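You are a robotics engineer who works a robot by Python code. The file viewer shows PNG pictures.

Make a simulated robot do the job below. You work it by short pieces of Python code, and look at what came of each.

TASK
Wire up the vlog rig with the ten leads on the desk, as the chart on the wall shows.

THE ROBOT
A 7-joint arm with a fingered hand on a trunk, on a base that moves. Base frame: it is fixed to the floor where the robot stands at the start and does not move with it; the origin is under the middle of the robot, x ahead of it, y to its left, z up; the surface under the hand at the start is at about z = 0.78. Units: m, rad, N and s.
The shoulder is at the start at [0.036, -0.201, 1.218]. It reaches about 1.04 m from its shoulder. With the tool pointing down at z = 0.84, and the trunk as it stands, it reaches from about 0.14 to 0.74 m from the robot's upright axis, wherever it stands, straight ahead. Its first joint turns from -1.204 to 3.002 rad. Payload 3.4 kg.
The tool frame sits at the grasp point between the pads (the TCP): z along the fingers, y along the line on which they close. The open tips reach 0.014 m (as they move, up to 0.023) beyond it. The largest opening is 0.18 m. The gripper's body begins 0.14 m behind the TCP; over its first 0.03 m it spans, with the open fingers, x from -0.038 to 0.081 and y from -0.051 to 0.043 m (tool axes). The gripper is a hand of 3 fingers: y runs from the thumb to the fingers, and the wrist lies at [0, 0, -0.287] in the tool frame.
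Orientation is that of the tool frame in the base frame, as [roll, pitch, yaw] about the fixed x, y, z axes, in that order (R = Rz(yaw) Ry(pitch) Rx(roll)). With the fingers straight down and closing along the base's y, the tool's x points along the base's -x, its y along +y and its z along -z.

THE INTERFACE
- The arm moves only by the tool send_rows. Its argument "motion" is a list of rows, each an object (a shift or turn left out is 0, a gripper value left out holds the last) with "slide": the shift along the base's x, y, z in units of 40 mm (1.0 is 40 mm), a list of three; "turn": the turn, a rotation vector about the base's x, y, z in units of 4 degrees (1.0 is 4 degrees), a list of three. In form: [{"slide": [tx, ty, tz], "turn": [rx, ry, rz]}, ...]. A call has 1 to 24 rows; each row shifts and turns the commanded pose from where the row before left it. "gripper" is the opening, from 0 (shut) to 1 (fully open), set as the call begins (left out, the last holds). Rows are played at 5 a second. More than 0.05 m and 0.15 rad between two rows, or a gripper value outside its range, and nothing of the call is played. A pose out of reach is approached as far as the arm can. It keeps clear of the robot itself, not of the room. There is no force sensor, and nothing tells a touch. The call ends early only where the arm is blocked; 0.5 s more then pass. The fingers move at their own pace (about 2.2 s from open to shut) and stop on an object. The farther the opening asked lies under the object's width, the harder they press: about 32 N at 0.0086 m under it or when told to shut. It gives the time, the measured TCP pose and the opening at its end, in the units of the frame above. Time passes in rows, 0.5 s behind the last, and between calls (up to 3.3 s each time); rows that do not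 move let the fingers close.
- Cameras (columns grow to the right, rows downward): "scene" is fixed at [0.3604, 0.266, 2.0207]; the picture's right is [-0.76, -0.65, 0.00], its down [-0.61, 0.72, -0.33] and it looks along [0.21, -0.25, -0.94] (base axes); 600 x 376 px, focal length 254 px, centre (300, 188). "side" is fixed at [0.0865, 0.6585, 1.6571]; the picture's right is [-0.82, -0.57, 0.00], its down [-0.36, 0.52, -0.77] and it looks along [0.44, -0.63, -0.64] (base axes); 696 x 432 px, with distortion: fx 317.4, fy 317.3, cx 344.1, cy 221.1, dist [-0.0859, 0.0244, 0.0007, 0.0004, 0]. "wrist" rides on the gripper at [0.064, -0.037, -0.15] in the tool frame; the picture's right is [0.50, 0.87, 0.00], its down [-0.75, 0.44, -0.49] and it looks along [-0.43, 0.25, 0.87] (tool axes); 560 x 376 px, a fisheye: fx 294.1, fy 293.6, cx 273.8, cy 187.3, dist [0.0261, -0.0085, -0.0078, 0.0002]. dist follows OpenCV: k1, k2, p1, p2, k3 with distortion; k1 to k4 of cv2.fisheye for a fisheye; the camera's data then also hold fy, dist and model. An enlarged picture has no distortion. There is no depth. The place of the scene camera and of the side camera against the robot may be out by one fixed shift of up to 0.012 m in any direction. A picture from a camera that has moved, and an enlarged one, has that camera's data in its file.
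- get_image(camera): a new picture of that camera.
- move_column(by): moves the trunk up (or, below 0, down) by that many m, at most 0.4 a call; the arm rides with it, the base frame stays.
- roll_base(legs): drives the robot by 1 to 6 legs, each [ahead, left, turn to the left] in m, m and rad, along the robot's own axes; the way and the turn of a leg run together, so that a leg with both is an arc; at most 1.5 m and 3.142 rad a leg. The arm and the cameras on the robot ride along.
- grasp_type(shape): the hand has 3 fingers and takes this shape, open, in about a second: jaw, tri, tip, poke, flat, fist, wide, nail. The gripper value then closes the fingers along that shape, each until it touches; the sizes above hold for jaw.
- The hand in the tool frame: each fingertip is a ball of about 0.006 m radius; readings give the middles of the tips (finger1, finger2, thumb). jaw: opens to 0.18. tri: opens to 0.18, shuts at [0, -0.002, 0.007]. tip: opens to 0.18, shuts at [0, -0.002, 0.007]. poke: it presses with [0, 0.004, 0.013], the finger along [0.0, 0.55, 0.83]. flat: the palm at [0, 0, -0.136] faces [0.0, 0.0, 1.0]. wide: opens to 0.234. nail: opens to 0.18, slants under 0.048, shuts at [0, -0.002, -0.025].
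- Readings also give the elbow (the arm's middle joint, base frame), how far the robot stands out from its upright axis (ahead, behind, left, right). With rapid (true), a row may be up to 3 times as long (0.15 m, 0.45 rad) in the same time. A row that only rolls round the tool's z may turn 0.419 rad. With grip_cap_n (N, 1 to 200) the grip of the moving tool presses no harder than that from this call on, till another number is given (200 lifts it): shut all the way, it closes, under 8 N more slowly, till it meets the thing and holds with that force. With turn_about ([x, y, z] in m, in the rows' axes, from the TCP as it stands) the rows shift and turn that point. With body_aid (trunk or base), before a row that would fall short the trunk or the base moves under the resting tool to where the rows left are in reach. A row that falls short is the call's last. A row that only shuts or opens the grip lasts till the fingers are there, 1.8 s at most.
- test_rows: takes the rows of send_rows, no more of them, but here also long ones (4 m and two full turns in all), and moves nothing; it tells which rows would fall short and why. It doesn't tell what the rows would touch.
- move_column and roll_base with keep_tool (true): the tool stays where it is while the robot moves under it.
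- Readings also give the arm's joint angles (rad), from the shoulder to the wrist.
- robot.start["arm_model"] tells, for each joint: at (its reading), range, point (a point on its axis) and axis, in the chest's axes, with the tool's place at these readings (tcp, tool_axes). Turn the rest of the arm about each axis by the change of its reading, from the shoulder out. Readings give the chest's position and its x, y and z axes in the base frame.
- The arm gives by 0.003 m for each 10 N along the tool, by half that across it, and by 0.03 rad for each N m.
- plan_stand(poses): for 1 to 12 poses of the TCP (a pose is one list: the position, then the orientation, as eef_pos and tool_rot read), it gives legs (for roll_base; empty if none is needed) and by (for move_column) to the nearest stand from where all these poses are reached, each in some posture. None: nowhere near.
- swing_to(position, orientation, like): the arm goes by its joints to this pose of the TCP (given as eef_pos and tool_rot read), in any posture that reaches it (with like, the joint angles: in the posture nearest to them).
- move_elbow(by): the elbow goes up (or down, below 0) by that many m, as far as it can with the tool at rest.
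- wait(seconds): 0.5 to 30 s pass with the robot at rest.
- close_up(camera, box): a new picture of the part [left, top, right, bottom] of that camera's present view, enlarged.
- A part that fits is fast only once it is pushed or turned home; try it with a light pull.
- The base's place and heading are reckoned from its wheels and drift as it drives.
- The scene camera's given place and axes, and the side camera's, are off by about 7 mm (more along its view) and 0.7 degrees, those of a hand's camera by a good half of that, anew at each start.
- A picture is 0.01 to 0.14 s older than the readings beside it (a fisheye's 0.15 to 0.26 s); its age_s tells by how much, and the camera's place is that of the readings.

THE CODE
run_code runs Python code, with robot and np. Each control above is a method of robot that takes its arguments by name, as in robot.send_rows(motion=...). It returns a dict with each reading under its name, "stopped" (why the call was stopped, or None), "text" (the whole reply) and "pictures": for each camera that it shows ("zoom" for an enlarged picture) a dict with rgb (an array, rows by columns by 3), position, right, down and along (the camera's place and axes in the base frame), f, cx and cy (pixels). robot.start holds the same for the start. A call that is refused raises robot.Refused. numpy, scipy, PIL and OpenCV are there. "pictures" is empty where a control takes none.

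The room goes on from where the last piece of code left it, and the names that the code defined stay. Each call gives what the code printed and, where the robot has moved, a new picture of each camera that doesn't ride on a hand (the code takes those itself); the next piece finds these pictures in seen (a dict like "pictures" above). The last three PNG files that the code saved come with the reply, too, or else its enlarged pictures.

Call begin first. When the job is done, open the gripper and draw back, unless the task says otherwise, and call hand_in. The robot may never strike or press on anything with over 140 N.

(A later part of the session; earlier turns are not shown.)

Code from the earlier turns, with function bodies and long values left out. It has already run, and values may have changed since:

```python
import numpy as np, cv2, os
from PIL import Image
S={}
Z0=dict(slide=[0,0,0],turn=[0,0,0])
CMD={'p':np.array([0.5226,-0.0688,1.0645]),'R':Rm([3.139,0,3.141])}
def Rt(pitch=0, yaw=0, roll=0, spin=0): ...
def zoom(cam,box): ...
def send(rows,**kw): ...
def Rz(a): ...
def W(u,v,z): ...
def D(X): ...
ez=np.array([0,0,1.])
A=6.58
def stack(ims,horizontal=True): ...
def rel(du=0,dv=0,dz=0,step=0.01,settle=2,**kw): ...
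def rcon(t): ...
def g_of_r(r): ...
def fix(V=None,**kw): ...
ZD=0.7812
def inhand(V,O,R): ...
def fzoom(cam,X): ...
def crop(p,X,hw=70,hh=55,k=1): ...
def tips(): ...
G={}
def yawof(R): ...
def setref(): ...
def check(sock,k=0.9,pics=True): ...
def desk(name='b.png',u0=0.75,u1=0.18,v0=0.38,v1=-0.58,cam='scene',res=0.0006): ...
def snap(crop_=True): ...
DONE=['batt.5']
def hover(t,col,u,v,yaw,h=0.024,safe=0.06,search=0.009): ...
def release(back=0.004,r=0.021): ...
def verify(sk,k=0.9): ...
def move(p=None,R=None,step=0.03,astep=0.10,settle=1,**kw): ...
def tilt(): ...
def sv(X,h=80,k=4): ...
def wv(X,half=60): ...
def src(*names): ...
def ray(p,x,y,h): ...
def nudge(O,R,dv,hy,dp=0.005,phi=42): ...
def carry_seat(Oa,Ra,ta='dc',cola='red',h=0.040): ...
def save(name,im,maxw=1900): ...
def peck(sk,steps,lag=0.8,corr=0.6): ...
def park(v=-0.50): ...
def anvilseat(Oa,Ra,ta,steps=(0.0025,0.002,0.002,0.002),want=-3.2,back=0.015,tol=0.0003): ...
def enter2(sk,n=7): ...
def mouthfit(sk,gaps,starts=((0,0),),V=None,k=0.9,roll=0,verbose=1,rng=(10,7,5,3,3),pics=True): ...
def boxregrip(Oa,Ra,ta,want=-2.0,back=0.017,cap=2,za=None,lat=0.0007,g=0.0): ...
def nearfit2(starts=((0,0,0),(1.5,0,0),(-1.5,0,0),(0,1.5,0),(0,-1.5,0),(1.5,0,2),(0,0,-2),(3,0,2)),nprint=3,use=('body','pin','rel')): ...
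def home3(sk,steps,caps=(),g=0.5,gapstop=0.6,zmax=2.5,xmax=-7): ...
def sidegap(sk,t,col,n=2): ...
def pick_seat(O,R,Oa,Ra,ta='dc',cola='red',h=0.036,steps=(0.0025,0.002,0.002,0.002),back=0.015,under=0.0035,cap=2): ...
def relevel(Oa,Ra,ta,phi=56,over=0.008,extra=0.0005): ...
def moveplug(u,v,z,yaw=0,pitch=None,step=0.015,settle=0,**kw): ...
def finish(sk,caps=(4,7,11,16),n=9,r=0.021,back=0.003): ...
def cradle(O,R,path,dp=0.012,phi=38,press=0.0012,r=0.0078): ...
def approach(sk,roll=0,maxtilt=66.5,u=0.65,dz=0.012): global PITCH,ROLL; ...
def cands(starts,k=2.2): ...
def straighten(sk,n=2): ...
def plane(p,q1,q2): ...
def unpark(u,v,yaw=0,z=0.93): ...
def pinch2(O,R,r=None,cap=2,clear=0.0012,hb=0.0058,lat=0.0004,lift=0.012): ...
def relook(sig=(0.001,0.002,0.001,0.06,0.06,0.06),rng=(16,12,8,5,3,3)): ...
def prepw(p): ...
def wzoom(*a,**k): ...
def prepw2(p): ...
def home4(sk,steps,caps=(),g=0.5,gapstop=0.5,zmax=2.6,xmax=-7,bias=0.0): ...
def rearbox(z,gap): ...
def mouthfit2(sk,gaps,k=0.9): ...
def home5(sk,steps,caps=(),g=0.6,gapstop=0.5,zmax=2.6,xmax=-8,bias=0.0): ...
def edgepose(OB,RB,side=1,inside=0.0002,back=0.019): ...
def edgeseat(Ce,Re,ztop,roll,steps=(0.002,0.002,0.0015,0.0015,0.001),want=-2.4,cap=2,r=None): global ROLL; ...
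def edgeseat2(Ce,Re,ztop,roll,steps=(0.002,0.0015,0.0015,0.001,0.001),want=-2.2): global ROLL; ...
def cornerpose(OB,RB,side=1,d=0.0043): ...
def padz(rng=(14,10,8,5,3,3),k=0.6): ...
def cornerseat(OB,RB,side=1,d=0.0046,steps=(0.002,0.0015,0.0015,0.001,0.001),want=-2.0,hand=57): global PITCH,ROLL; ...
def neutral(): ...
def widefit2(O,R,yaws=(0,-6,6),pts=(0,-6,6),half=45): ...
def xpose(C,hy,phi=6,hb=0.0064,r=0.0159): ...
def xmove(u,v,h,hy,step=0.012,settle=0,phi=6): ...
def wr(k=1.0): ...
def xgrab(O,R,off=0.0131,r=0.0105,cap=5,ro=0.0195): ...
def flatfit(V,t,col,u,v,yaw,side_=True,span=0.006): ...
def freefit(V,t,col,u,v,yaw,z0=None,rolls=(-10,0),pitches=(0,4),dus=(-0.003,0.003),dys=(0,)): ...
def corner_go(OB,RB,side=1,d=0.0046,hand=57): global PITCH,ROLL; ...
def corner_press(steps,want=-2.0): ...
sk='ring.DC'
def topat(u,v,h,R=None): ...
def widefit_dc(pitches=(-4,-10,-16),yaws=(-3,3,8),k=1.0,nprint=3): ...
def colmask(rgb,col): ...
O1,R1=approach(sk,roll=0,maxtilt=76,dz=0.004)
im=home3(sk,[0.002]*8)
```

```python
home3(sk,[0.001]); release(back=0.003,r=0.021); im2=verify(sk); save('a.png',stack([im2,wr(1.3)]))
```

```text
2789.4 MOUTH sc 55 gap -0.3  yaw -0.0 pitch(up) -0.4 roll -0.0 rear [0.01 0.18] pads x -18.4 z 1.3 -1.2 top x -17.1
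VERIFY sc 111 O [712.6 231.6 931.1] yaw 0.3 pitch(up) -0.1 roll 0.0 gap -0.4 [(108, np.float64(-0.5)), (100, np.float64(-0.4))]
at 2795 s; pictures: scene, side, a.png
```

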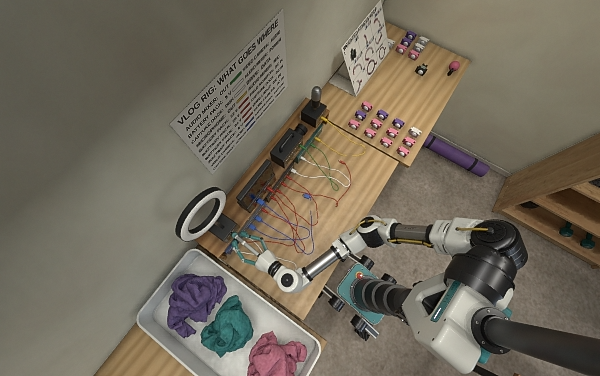

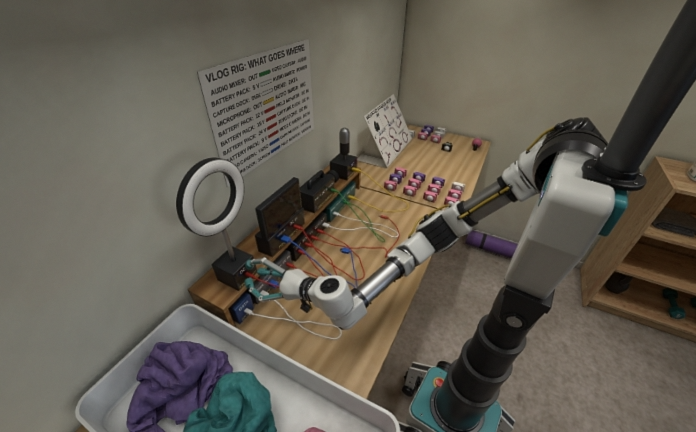

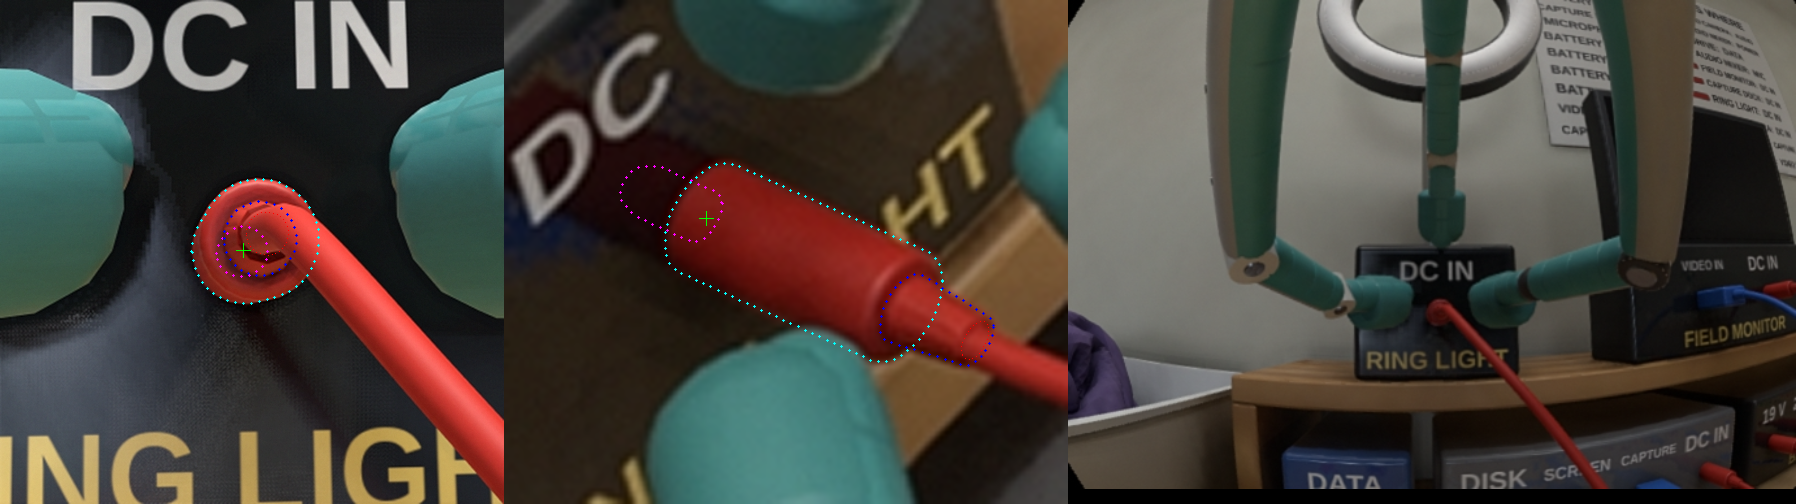

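```python
DONE.append('ring.DC'); ROLL=0; PITCH=0; REDH=16
rel(du=-0.03,dz=0.03,settle=0); p=D(CMD['p']); move(W(0.60,0.20,0.99),Rt(58,A+3,0,30),settle=0); move(W(0.58,0.0,0.99),Rt(55,A,0,30),settle=0); print(S['elbow'])
park(-0.48); print(S['elbow']); save('a.png',sidegap('ring.DC','dc','red')); desk('b.png',v0=0.3,v1=-0.45,u1=0.30,res=0.00045)
z=zoom('side',[290,180,420,310]); Image.fromarray(z['rgb']).save('c.png')
```

```text
[0.2029, -0.2735, 1.0451]
[0.0577, -0.5106, 1.2781]
ring.DC [(181, -0.36), (179, -0.41), (177, -0.34), (174, -0.38)]
at 2804 s; pictures: scene, side, a.png, b.png, c.png
```

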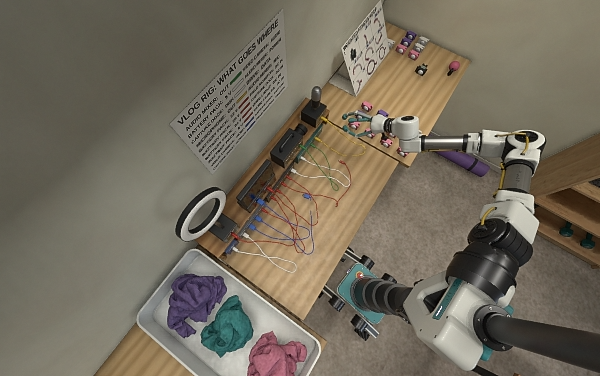

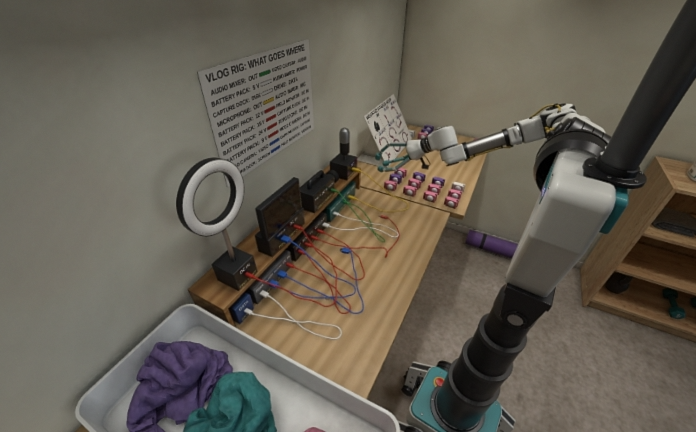

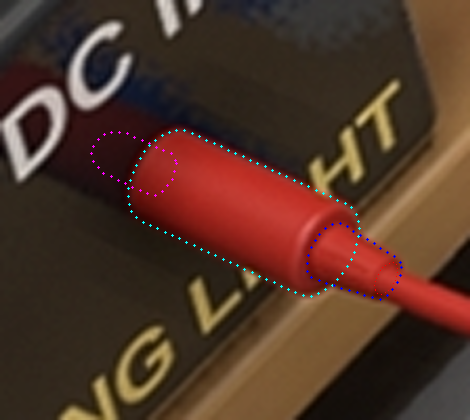

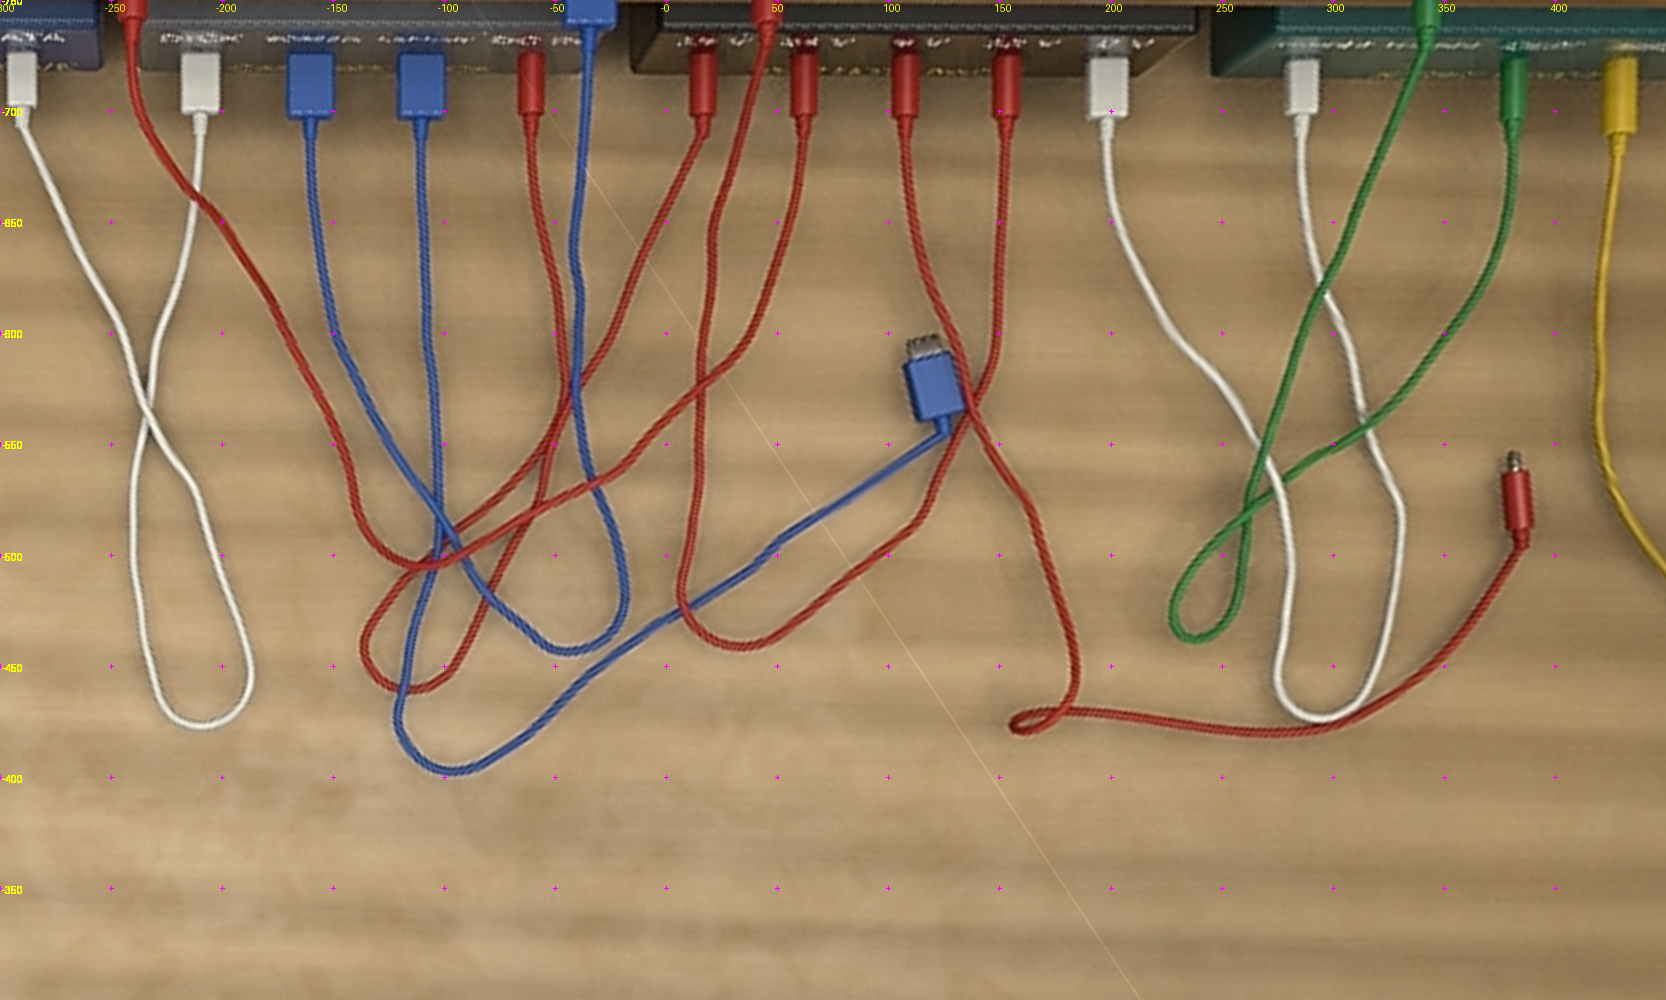

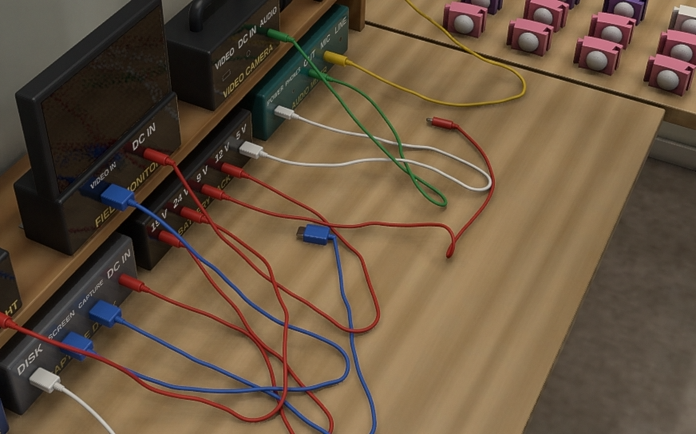

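```python
sk='cam.DC'; unpark(0.53,-0.385,yaw=5,z=0.92); fix(maxt=4)
O,R,im=hover('dc','red',0.529,-0.386,5,search=0.012); save('a.png',stack([im,wr(1.5)])); print(S['elbow'],S['joint angles'])
```

```text
coarse [ 530.  -384.5    5.9] -0.87
 fit 0body:102/103 0rel:41/45 sd [0.54 0.06 0.15 0.01 0.18 0.1 ]
O [ 529.4 -384.5  787.4] yaw 5.9 pitch(up) 0.4 roll 0.0
[0.0093, -0.4609, 1.1446] [-0.15, 1.07, -0.567, 1.665, -0.469, -0.188, 0.428]
at 2811 s; pictures: scene, side, a.png
```

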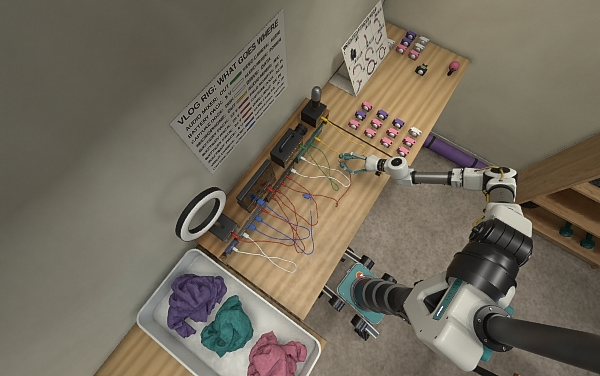

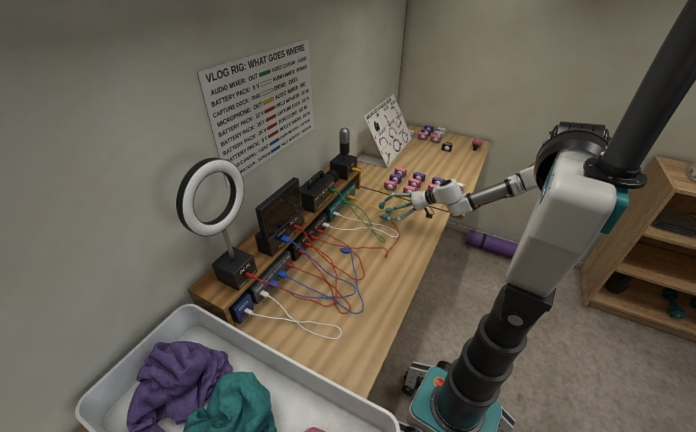

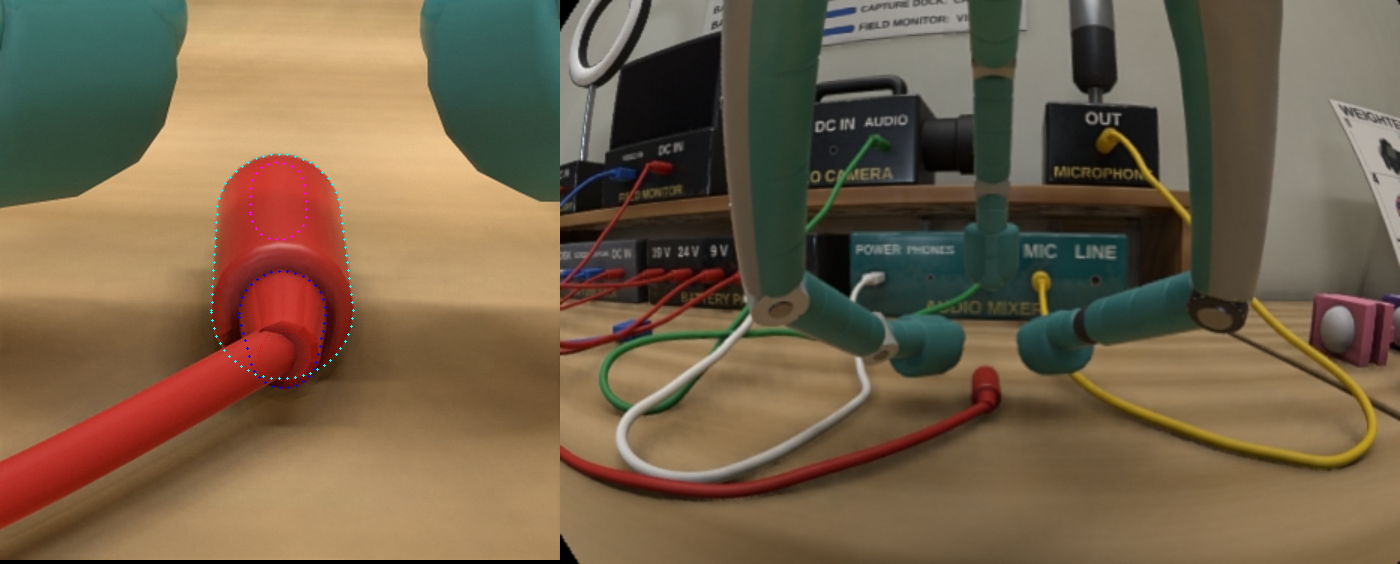

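```python
im=pinch2(O,R,hb=0.0054,lat=0.0003,r=rcon('dc')-0.0027,cap=6,lift=0.008); save('a.png',im)
a=padz(); save('b.png',a)
```

```text
servo [-0.18 -1.07  1.45] [0.14 0.04 0.14] 57
 servo [-0.27  0.44 -0.2 ] [0.14 0.06 0.25] 57
 servo [ 0.22 -0.4   0.08] [-0.33  0.15 -0.06] 62
 down (array([ 0.01, -0.5 ,  1.54]), array([-0.11, -0.5 , -0.09])) [15.2 15.  15. ]
 fit 0body:121/121 0rel:43/45 sd [0.46 0.06 0.07 0.01 0.14 0.09]
O [ 528.7 -384.5  787.5] yaw 5.9 pitch(up) 0.2 roll -0.0
 fit 0body:13/13 0rel:38/45 sd [0.64 0.21 0.23 0.01 0.44 0.47]
balls in plug frame [[-17.9, 10.5, 0.4], [-14.7, 0.5, 10.9], [-18.8, -9.9, 1.6]]
[12.   4.8 11. ] [-0.78  0.09 -0.24]
2822.6 sc 223 O [ 528.2 -384.4  794.1] yaw 3.8 pitch(up) -4.2 roll -0.1 [11.8  8.5 11.6] n 59
balls in plug frame [[-19.0, 10.2, 0.8], [-12.8, 0.9, 14.0], [-17.9, -10.2, 1.1]]
2822.6 O [ 528.2 -384.4  794.2] yaw 5.7 pitch(up) -1.3 roll -0.0 pads z 1.7 1.9 x -18.4 top z 14.5 [11.8  8.5 11.6]
at 2823 s; pictures: scene, side, a.png, b.png
```

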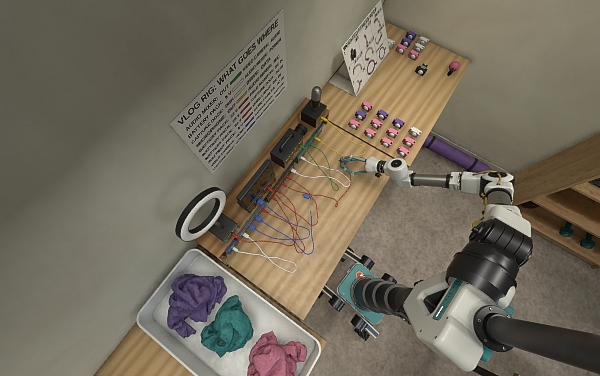

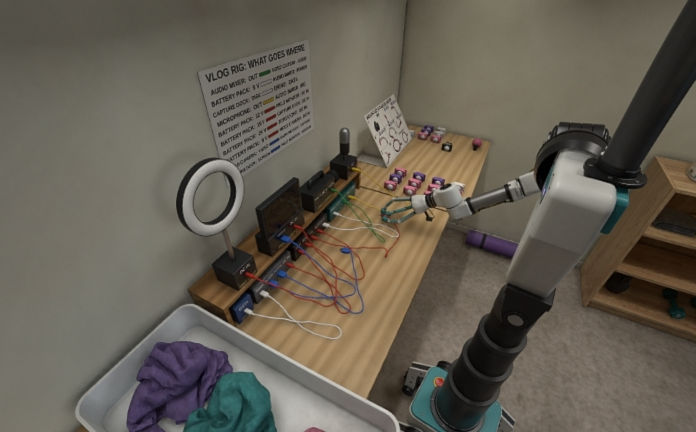

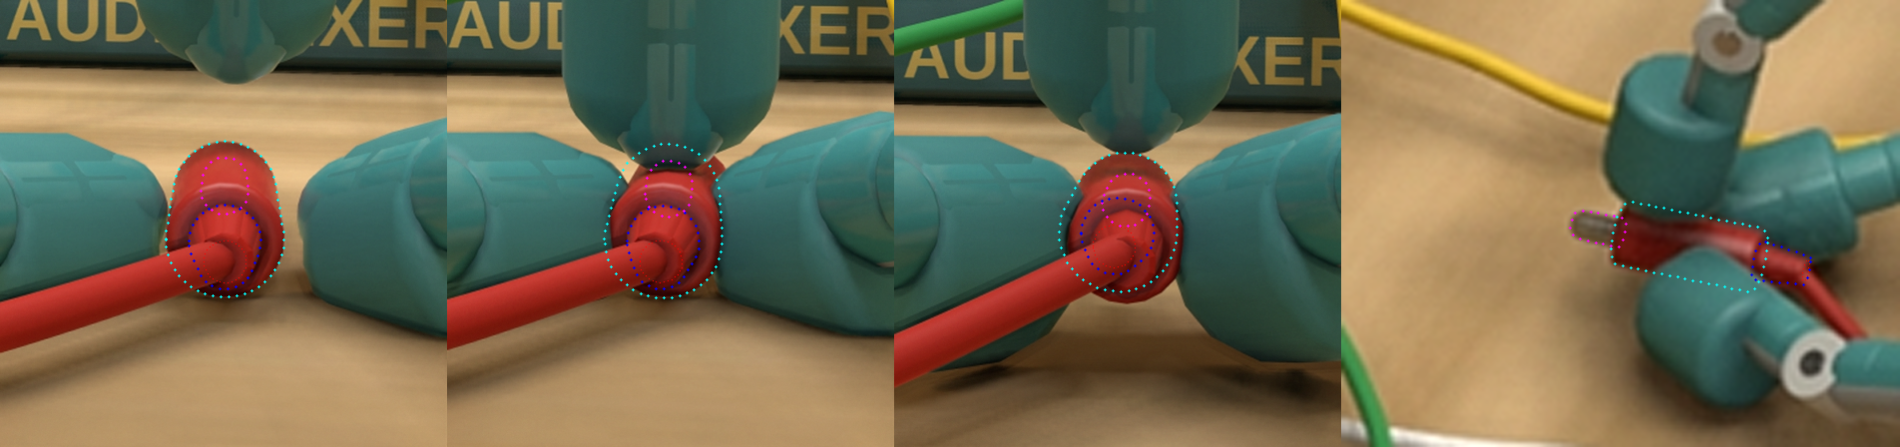

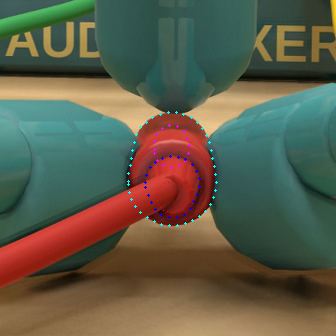

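```python
ims=[]
for i in range(4):
    send([Z0]*2); im=padz()
    if im is None: break
    ims.append(im)
save('a.png',stack(ims))
```

```text
2823.1 O [ 528.1 -384.   795.1] yaw 5.9 pitch(up) -1.3 roll 0.0 pads z 1.7 2.0 x -18.5 top z 14.6 [11.8  8.5 11.6]
2823.6 O [ 528.1 -384.1  795.1] yaw 6.0 pitch(up) -1.3 roll 0.0 pads z 1.7 2.0 x -18.5 top z 14.6 [11.8  8.5 11.6]
2824.1 O [ 528.2 -384.   795.1] yaw 5.9 pitch(up) -1.3 roll 0.0 pads z 1.8 2.0 x -18.6 top z 14.6 [11.8  8.5 11.6]
2824.6 O [ 528.3 -384.   795.1] yaw 6.0 pitch(up) -1.3 roll 0.0 pads z 1.7 2.0 x -18.6 top z 14.6 [11.8  8.5 11.6]
at 2825 s; pictures: scene, side, a.png
```

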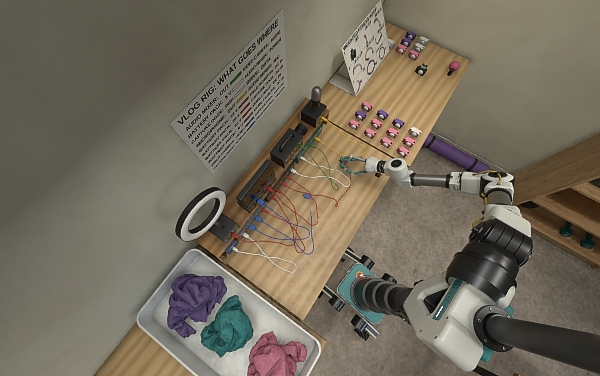

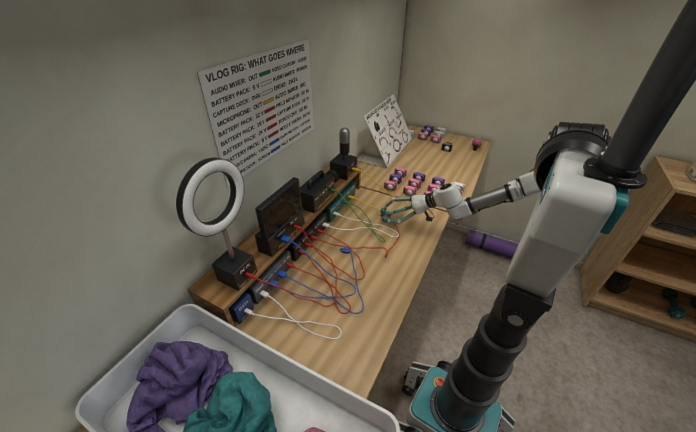

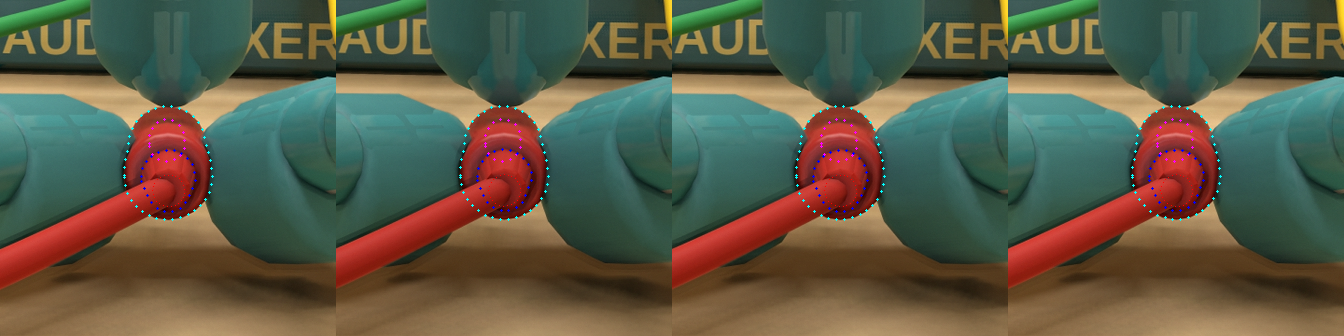

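```python
ROLL=0;PITCH=-1
moveplug(0.518,-0.38,ZD+0.048,3,step=0.01,settle=0); moveplug(0.515,-0.30,ZD+0.050,0,step=0.015,settle=1); a=padz()
if a is not None:
    moveplug(0.518,-0.20,ZD+0.050,-8,step=0.015,settle=0); moveplug(0.555,-0.125,ZD+0.044,-22,step=0.012,settle=2); a2=padz(); print(S['elbow'],S['joint angles'])
    OB,RB,b=freefit(G['V'],'hdmi','blue',0.579,-0.121,16,z0=ZD+0.0065,rolls=(-5,0),pitches=(0,),dys=(-4,4)); save('a.png',stack([a,a2,wr(1.5)])); save('b.png',b)
    z=zoom('side',[300,190,420,310]); Image.fromarray(z['rgb']).save('c.png')
```

```text
2827.7 O [ 516.8 -303.3  830.1] yaw 0.3 pitch(up) -1.7 roll -0.0 pads z 1.9 2.1 x -18.7 top z 14.8 [11.8  8.5 11.6]
2832.4 O [ 555.1 -122.2  825.7] yaw -23.0 pitch(up) -2.1 roll 0.3 pads z 1.4 1.6 x -17.9 top z 14.6 [12.1  8.9 10.5]
[0.059, -0.2408, 0.978] [0.079, 0.344, -0.902, 1.789, -0.677, -1.253, 0.318]
565 O [ 583.6 -117.1  786.7] yaw 6.9 pitch(up) -0.3 roll 0.1
561 O [ 583.6 -117.1  786.7] yaw 6.9 pitch(up) -0.3 roll 0.1
557 O [ 583.6 -117.1  786.7] yaw 6.9 pitch(up) -0.3 roll 0.1
at 2833 s; pictures: scene, side, a.png, b.png, c.png
```

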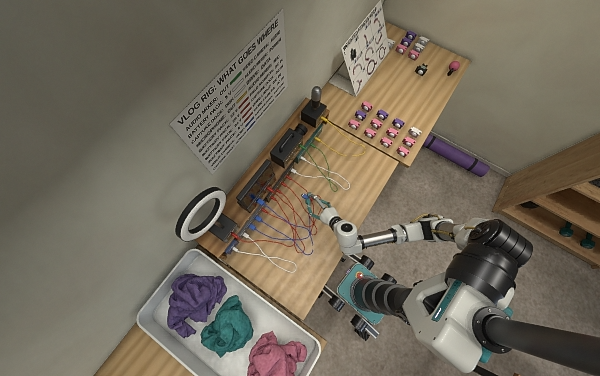

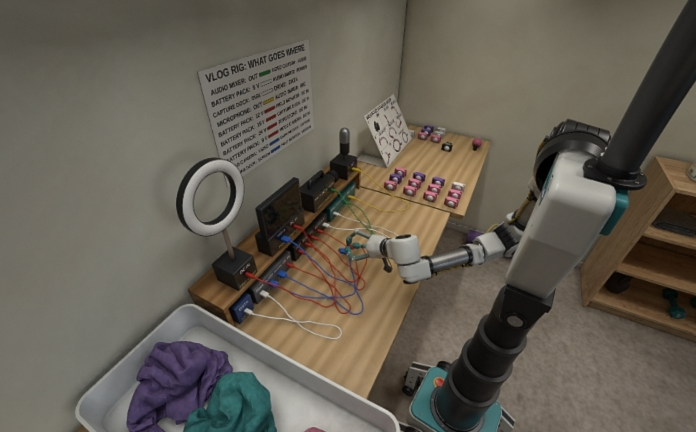

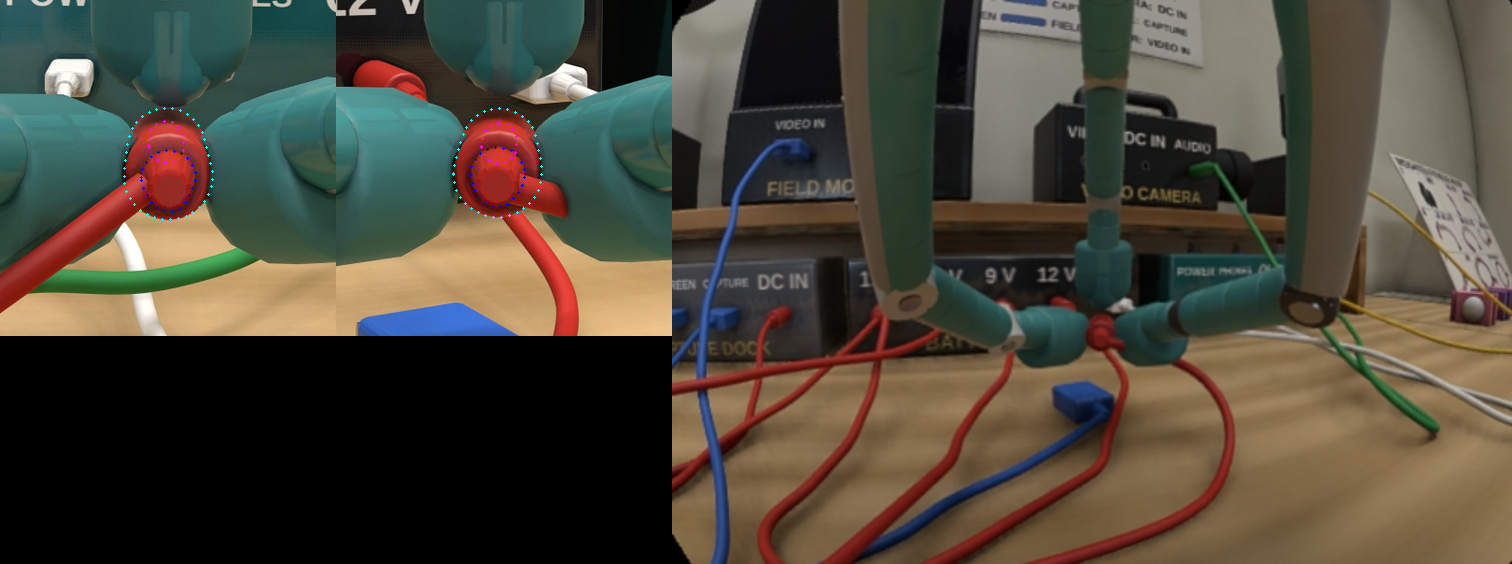

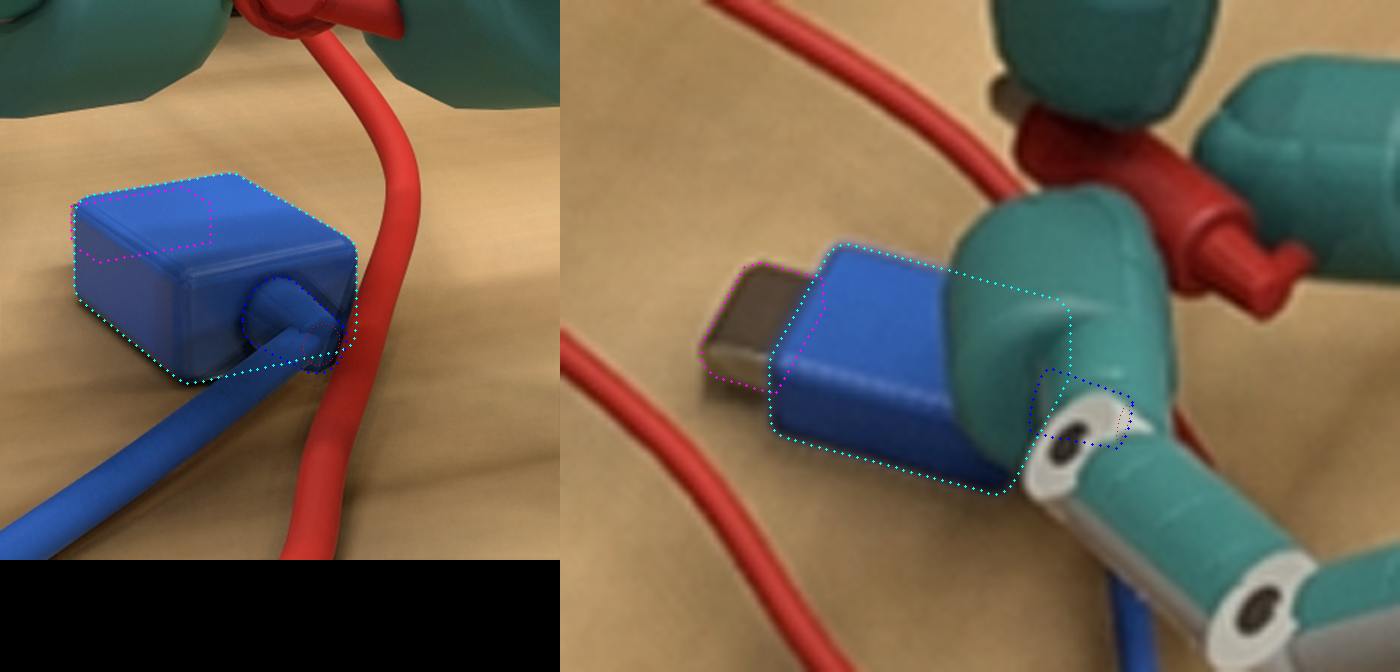

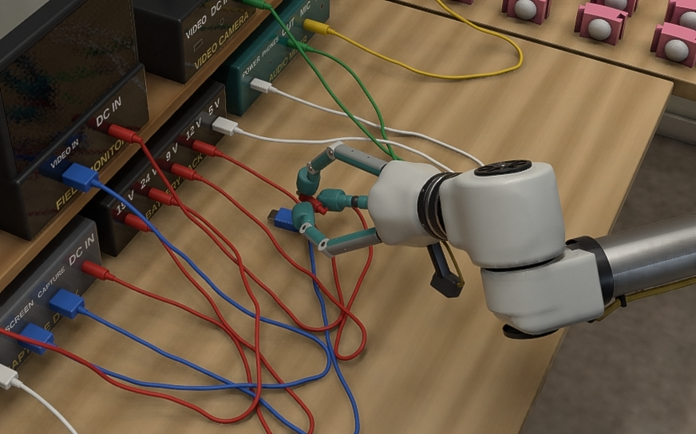

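```python
moveplug(0.562,-0.130,ZD+0.042,20,step=0.012,settle=0); moveplug(0.563,-0.128,ZD+0.040,48,step=0.012,settle=2); a=padz(); print(S['elbow'],S['joint angles'])
OB,RB,b=freefit(G['V'],'hdmi','blue',0.5836,-0.1171,7,z0=ZD+0.0058,rolls=(0,),pitches=(0,),dys=(-3,3)); save('a.png',stack([a,wr(1.5)])); save('b.png',b)
```

```text
2838.6 O [ 563.1 -125.7  821.1] yaw 49.4 pitch(up) -0.7 roll -0.2 pads z 2.1 2.0 x -19.0 top z 14.2 [12.2  8.9 11.2]
[0.1605, -0.4433, 1.1743] [0.717, 1.023, -1.546, 1.602, -0.101, 0.176, -0.049]
623 O [ 583.8 -117.2  786.6] yaw 6.9 pitch(up) -0.1 roll -0.9
613 O [ 583.8 -117.2  786.6] yaw 7.0 pitch(up) -0.1 roll -0.9
601 O [ 583.8 -117.3  786.6] yaw 6.8 pitch(up) -0.1 roll -0.9
at 2839 s; pictures: scene, side, a.png, b.png
```

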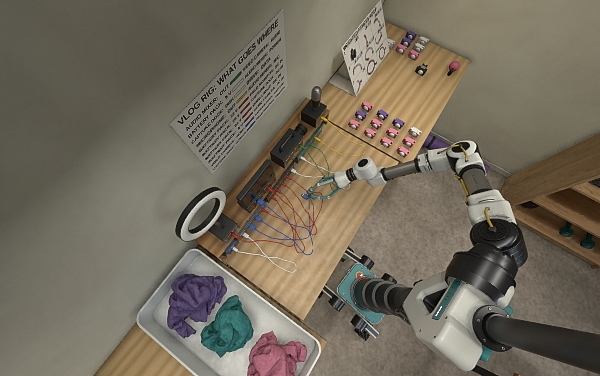

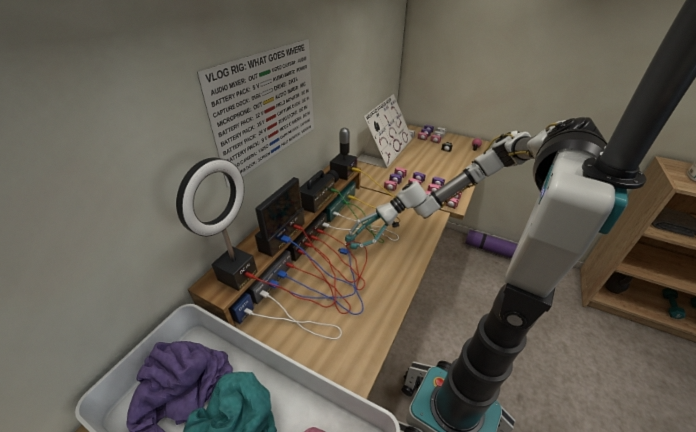

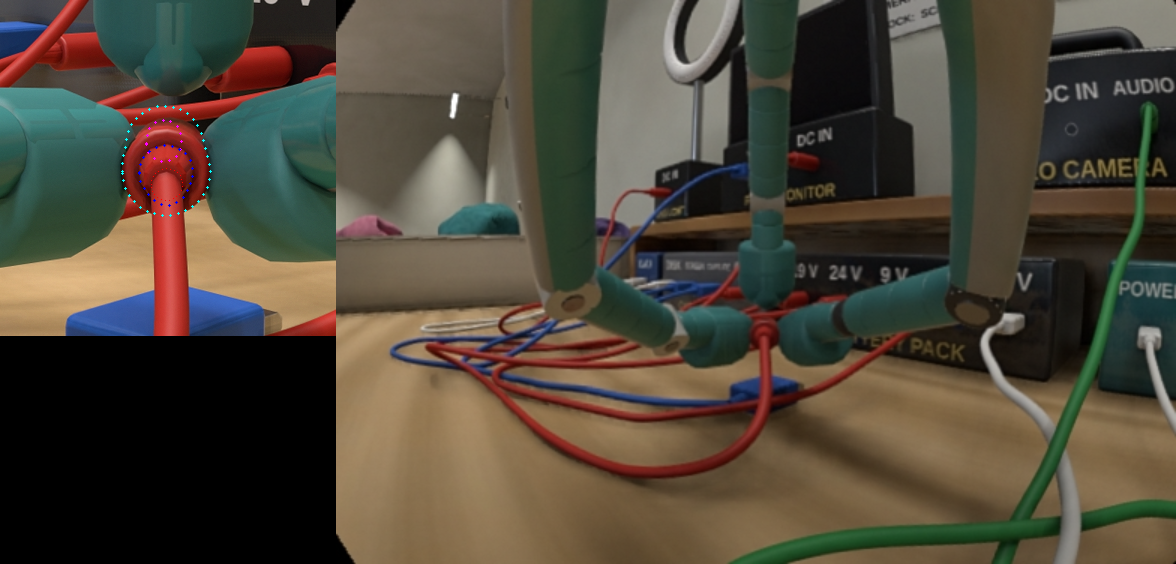

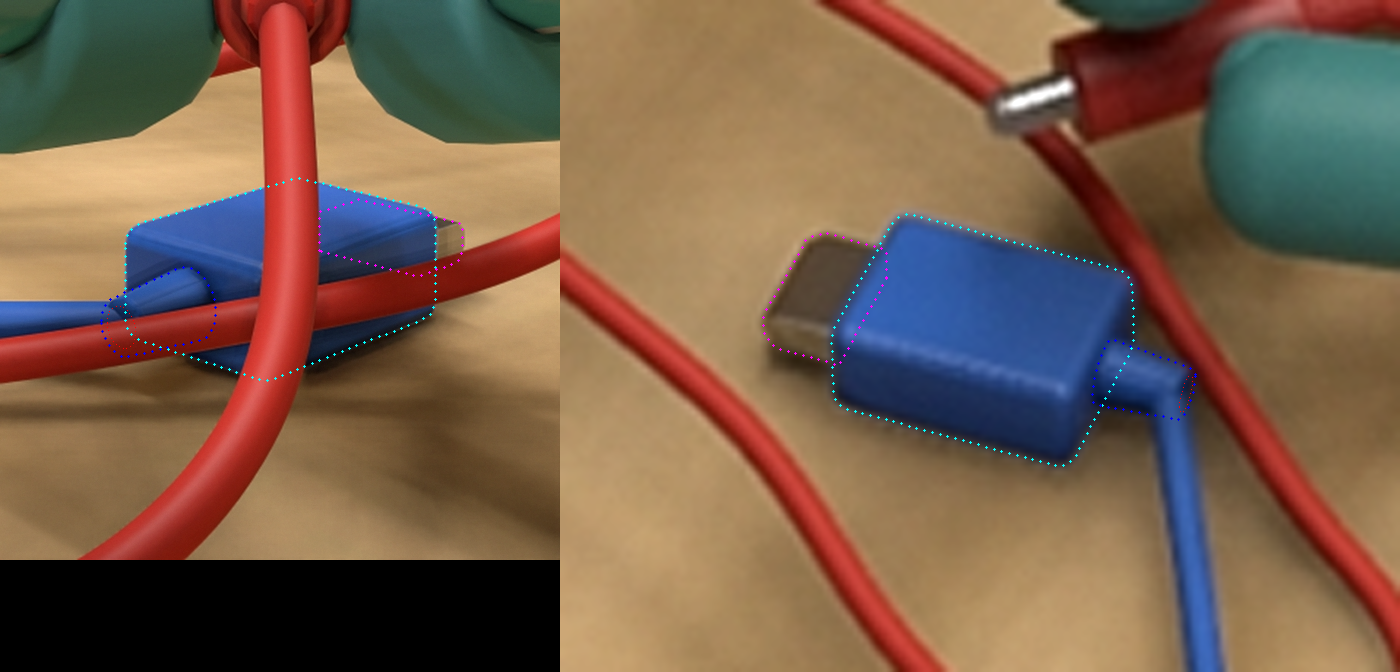

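```python
Rl=Rz(A+yawof(RB)); OBf=OB.copy(); OBf[2]=ZD+0.0056
im=corner_go(OBf,Rl,side=-1); 
zs=crop(fzoom('side',OBf),OBf,90,70); save('a.png',stack([im,cv2.resize(zs['rgb'],None,fx=4,fy=4,interpolation=cv2.INTER_CUBIC)]))
```

```text
PITCH -0.7 yaw 51.9 [ 0.572  -0.1124  0.7868]
  ax 0.39 lat 0.70 h 5.78
  ax 0.37 lat 0.73 h 5.71
  ax -0.58 lat 0.25 h 5.62
2842.5 sides [12.2 11.2] top 8.9 z [6.5 6.1 6.7] 0.0105
2844.2 O [ 572.5 -113.8  798.8] yaw 50.3 pitch(up) -2.9 roll -0.1 pads z 2.6 2.5 x -18.7 top z 15.0 [12.2  8.9 11.2]
[-0.7651 -0.7746  0.9539]
2844.2 sides [12.2 11.2] top 8.9 z [6.5 6.1 6.7] 0.0105
at 2844 s; pictures: scene, side, a.png
```

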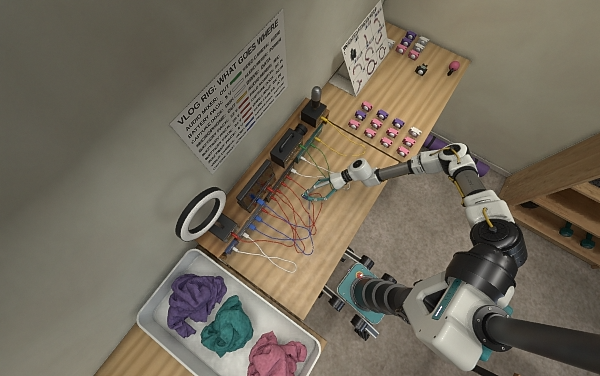

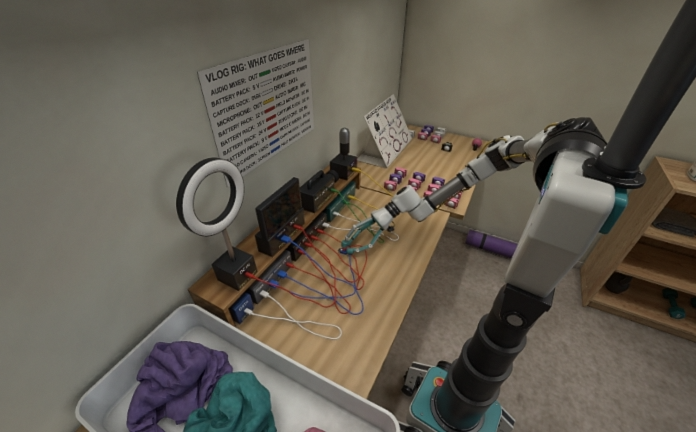

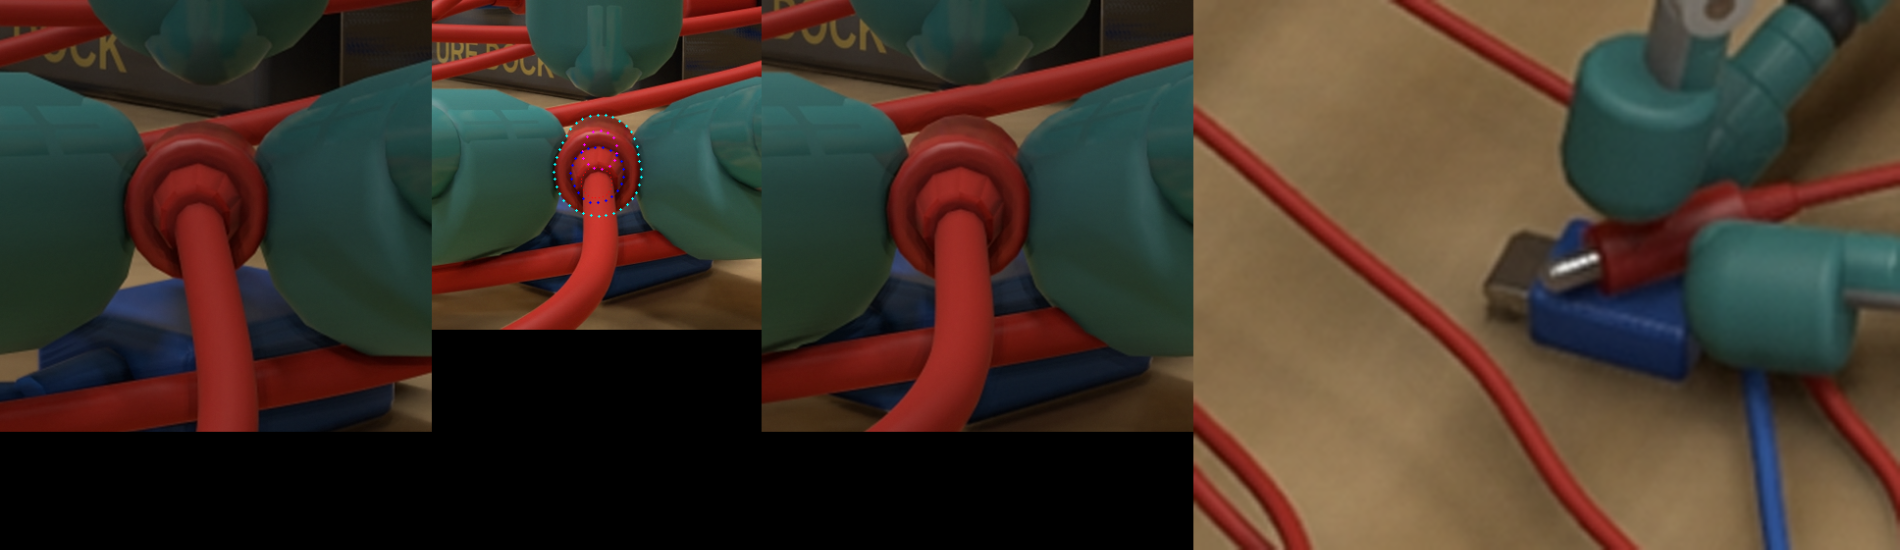

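```python
a_,n_=G['cax']; move(CMD['p']+n_*0.0004+a_*0.0004-ez*0.0016,CMD['R'],step=0.001,settle=1); padz()
send([Z0],gripper=g_of_r(rcon('dc')-0.0031),grip_cap_n=2); send([Z0]*2); s0=snap()
im=corner_press((0.0015,0.0012,0.0012,0.001,0.001,0.001),want=-1.7); save('a.png',stack([s0,im])[:,-1760:]); print(tilt())
```

```text
2844.9 O [ 572.6 -113.4  798.6] yaw 50.1 pitch(up) -0.0 roll -0.1 pads z 2.6 2.4 x -18.8 top z 14.6 [12.2  8.9 11.2]
2845.7 sides [12.2 11.2] top 8.9 z [6.5 6.1 6.7] 0.0106
2846.6 O [ 572.7 -113.2  798.4] yaw 49.8 pitch(up) -0.4 roll -0.1 pads z 1.5 1.2 x -17.8 top z 13.4 [11.9  8.9 11.2]
  ax -0.25 lat -0.38 h -0.27
2846.6 sides [11.9 11.2] top 8.9 z [8.5 6.1 6.7] 0.0099
2848.0 O [ 572.3 -112.5  798.6] yaw 47.9 pitch(up) 0.3 roll -0.1 pads z 0.5 -0.4 x -18.6 top z 11.7 [11.4  8.9 11.2]
  ax 0.13 lat 0.97 h -0.27
2848.0 sides [11.4 11.2] top 8.9 z [7.6 6.1 6.7] 0.0105
2848.8 O [ 572.4 -112.9  798.5] yaw 48.4 pitch(up) 0.0 roll -0.1 pads z 1.6 -1.4 x -18.2 top z 11.2 [11.9  9.6 11.2]
  ax -0.15 lat 0.47 h -0.25
2848.8 sides [11.9 11.2] top 9.6 z [6.7 6.4 6.7] 0.0103
2849.7 O [ 572.4 -112.9  798.6] yaw 48.5 pitch(up) 0.2 roll -0.1 pads z 1.4 -1.5 x -18.3 top z 11.0 [11.9  9.6 11.2]
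  ax -0.11 lat 0.48 h -0.26
2849.7 sides [11.9 11.2] top 9.6 z [6.7 6.4 6.7] 0.0103
2850.6 O [ 572.7 -113.3  798.5] yaw 48.1 pitch(up) 0.0 roll -0.1 pads z 0.3 -2.7 x -17.8 top z 11.8 [11.  12.6 11.2]
  ax -0.29 lat 0.18 h -0.28
2850.6 sides [11.  11.2] top 12.6 z [8.  7.5 6.7] 0.0107
2851.9 O [ 573.2 -113.6  798.7] yaw 47.8 pitch(up) 0.2 roll -0.1 pads z 0.1 -4.4 x -17.1 top z 10.8 [11.9 12.6 11. ]
  ax -0.17 lat -0.37 h -0.20
2851.9 sides [11.9 11. ] top 12.6 z [7.6 7.5 7.7] 0.0092
56.93062064737869
at 2852 s; pictures: scene, side, a.png
```

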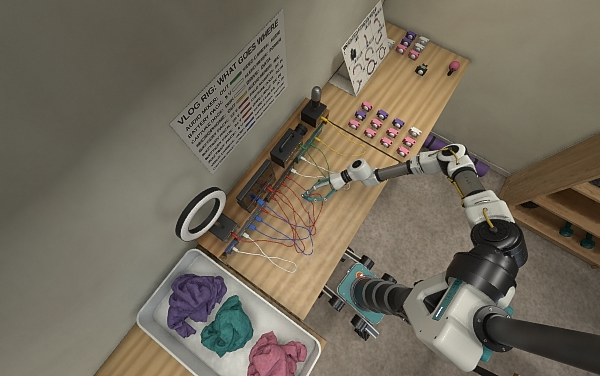

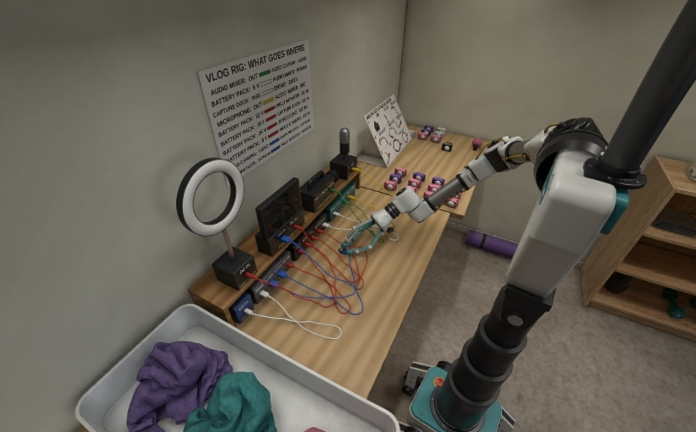

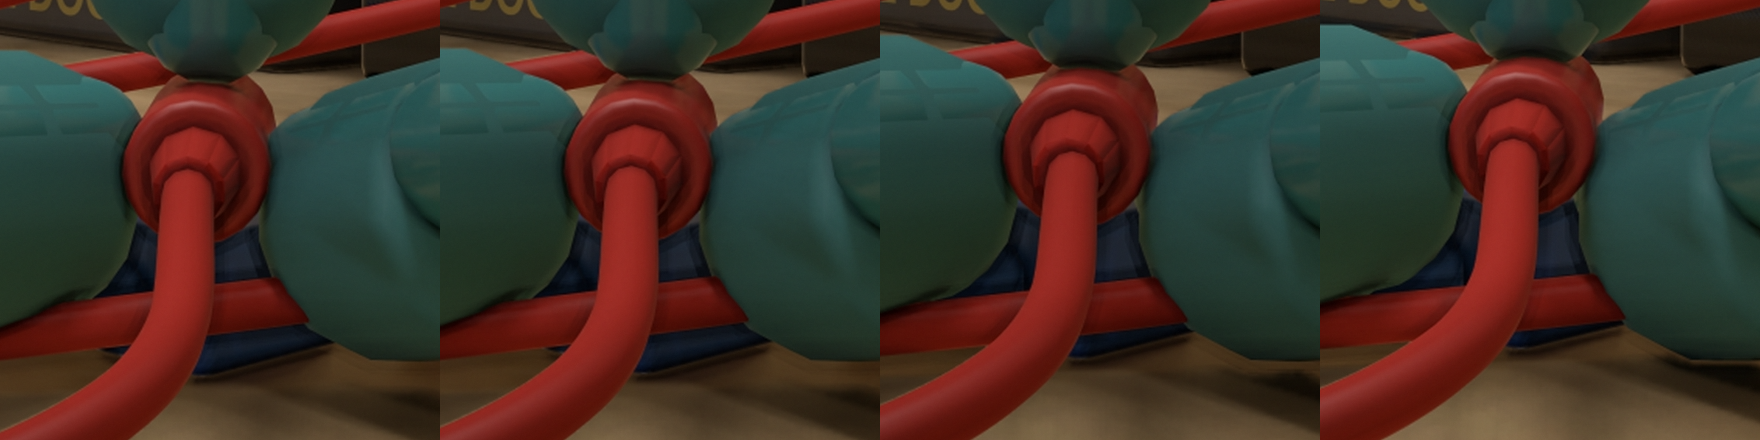

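```python
PITCH=0
send([Z0]*2,grip_cap_n=3)
rel(dz=0.006,step=0.002,settle=0); rel(dz=0.02,step=0.005,settle=3); a=padz(); save('a.png',stack([a,widefit_dc(pitches=(3,0,-3),yaws=(-2,2))]))
```

```text
2854.9 O [ 573.8 -111.4  819.4] yaw 52.4 pitch(up) -0.5 roll -0.1 pads z -0.4 -1.8 x -19.3 top z 12.0 [13.4 10.3 11. ]
243 O [ 573.6 -111.8  819.3] yaw 52.4 pitch(up) -0.7 roll -0.2
242 O [ 573.5 -111.7  819.5] yaw 52.6 pitch(up) -0.4 roll -0.2
241 O [ 573.6 -111.8  819.3] yaw 52.4 pitch(up) -0.7 roll -0.1
balls in plug frame [[-18.6, 12.9, -0.4], [-11.3, -0.5, 12.0], [-19.0, -9.4, -1.9]]
tilt 57.5 [13.4 10.3 11. ]
at 2855 s; pictures: scene, side, a.png
```

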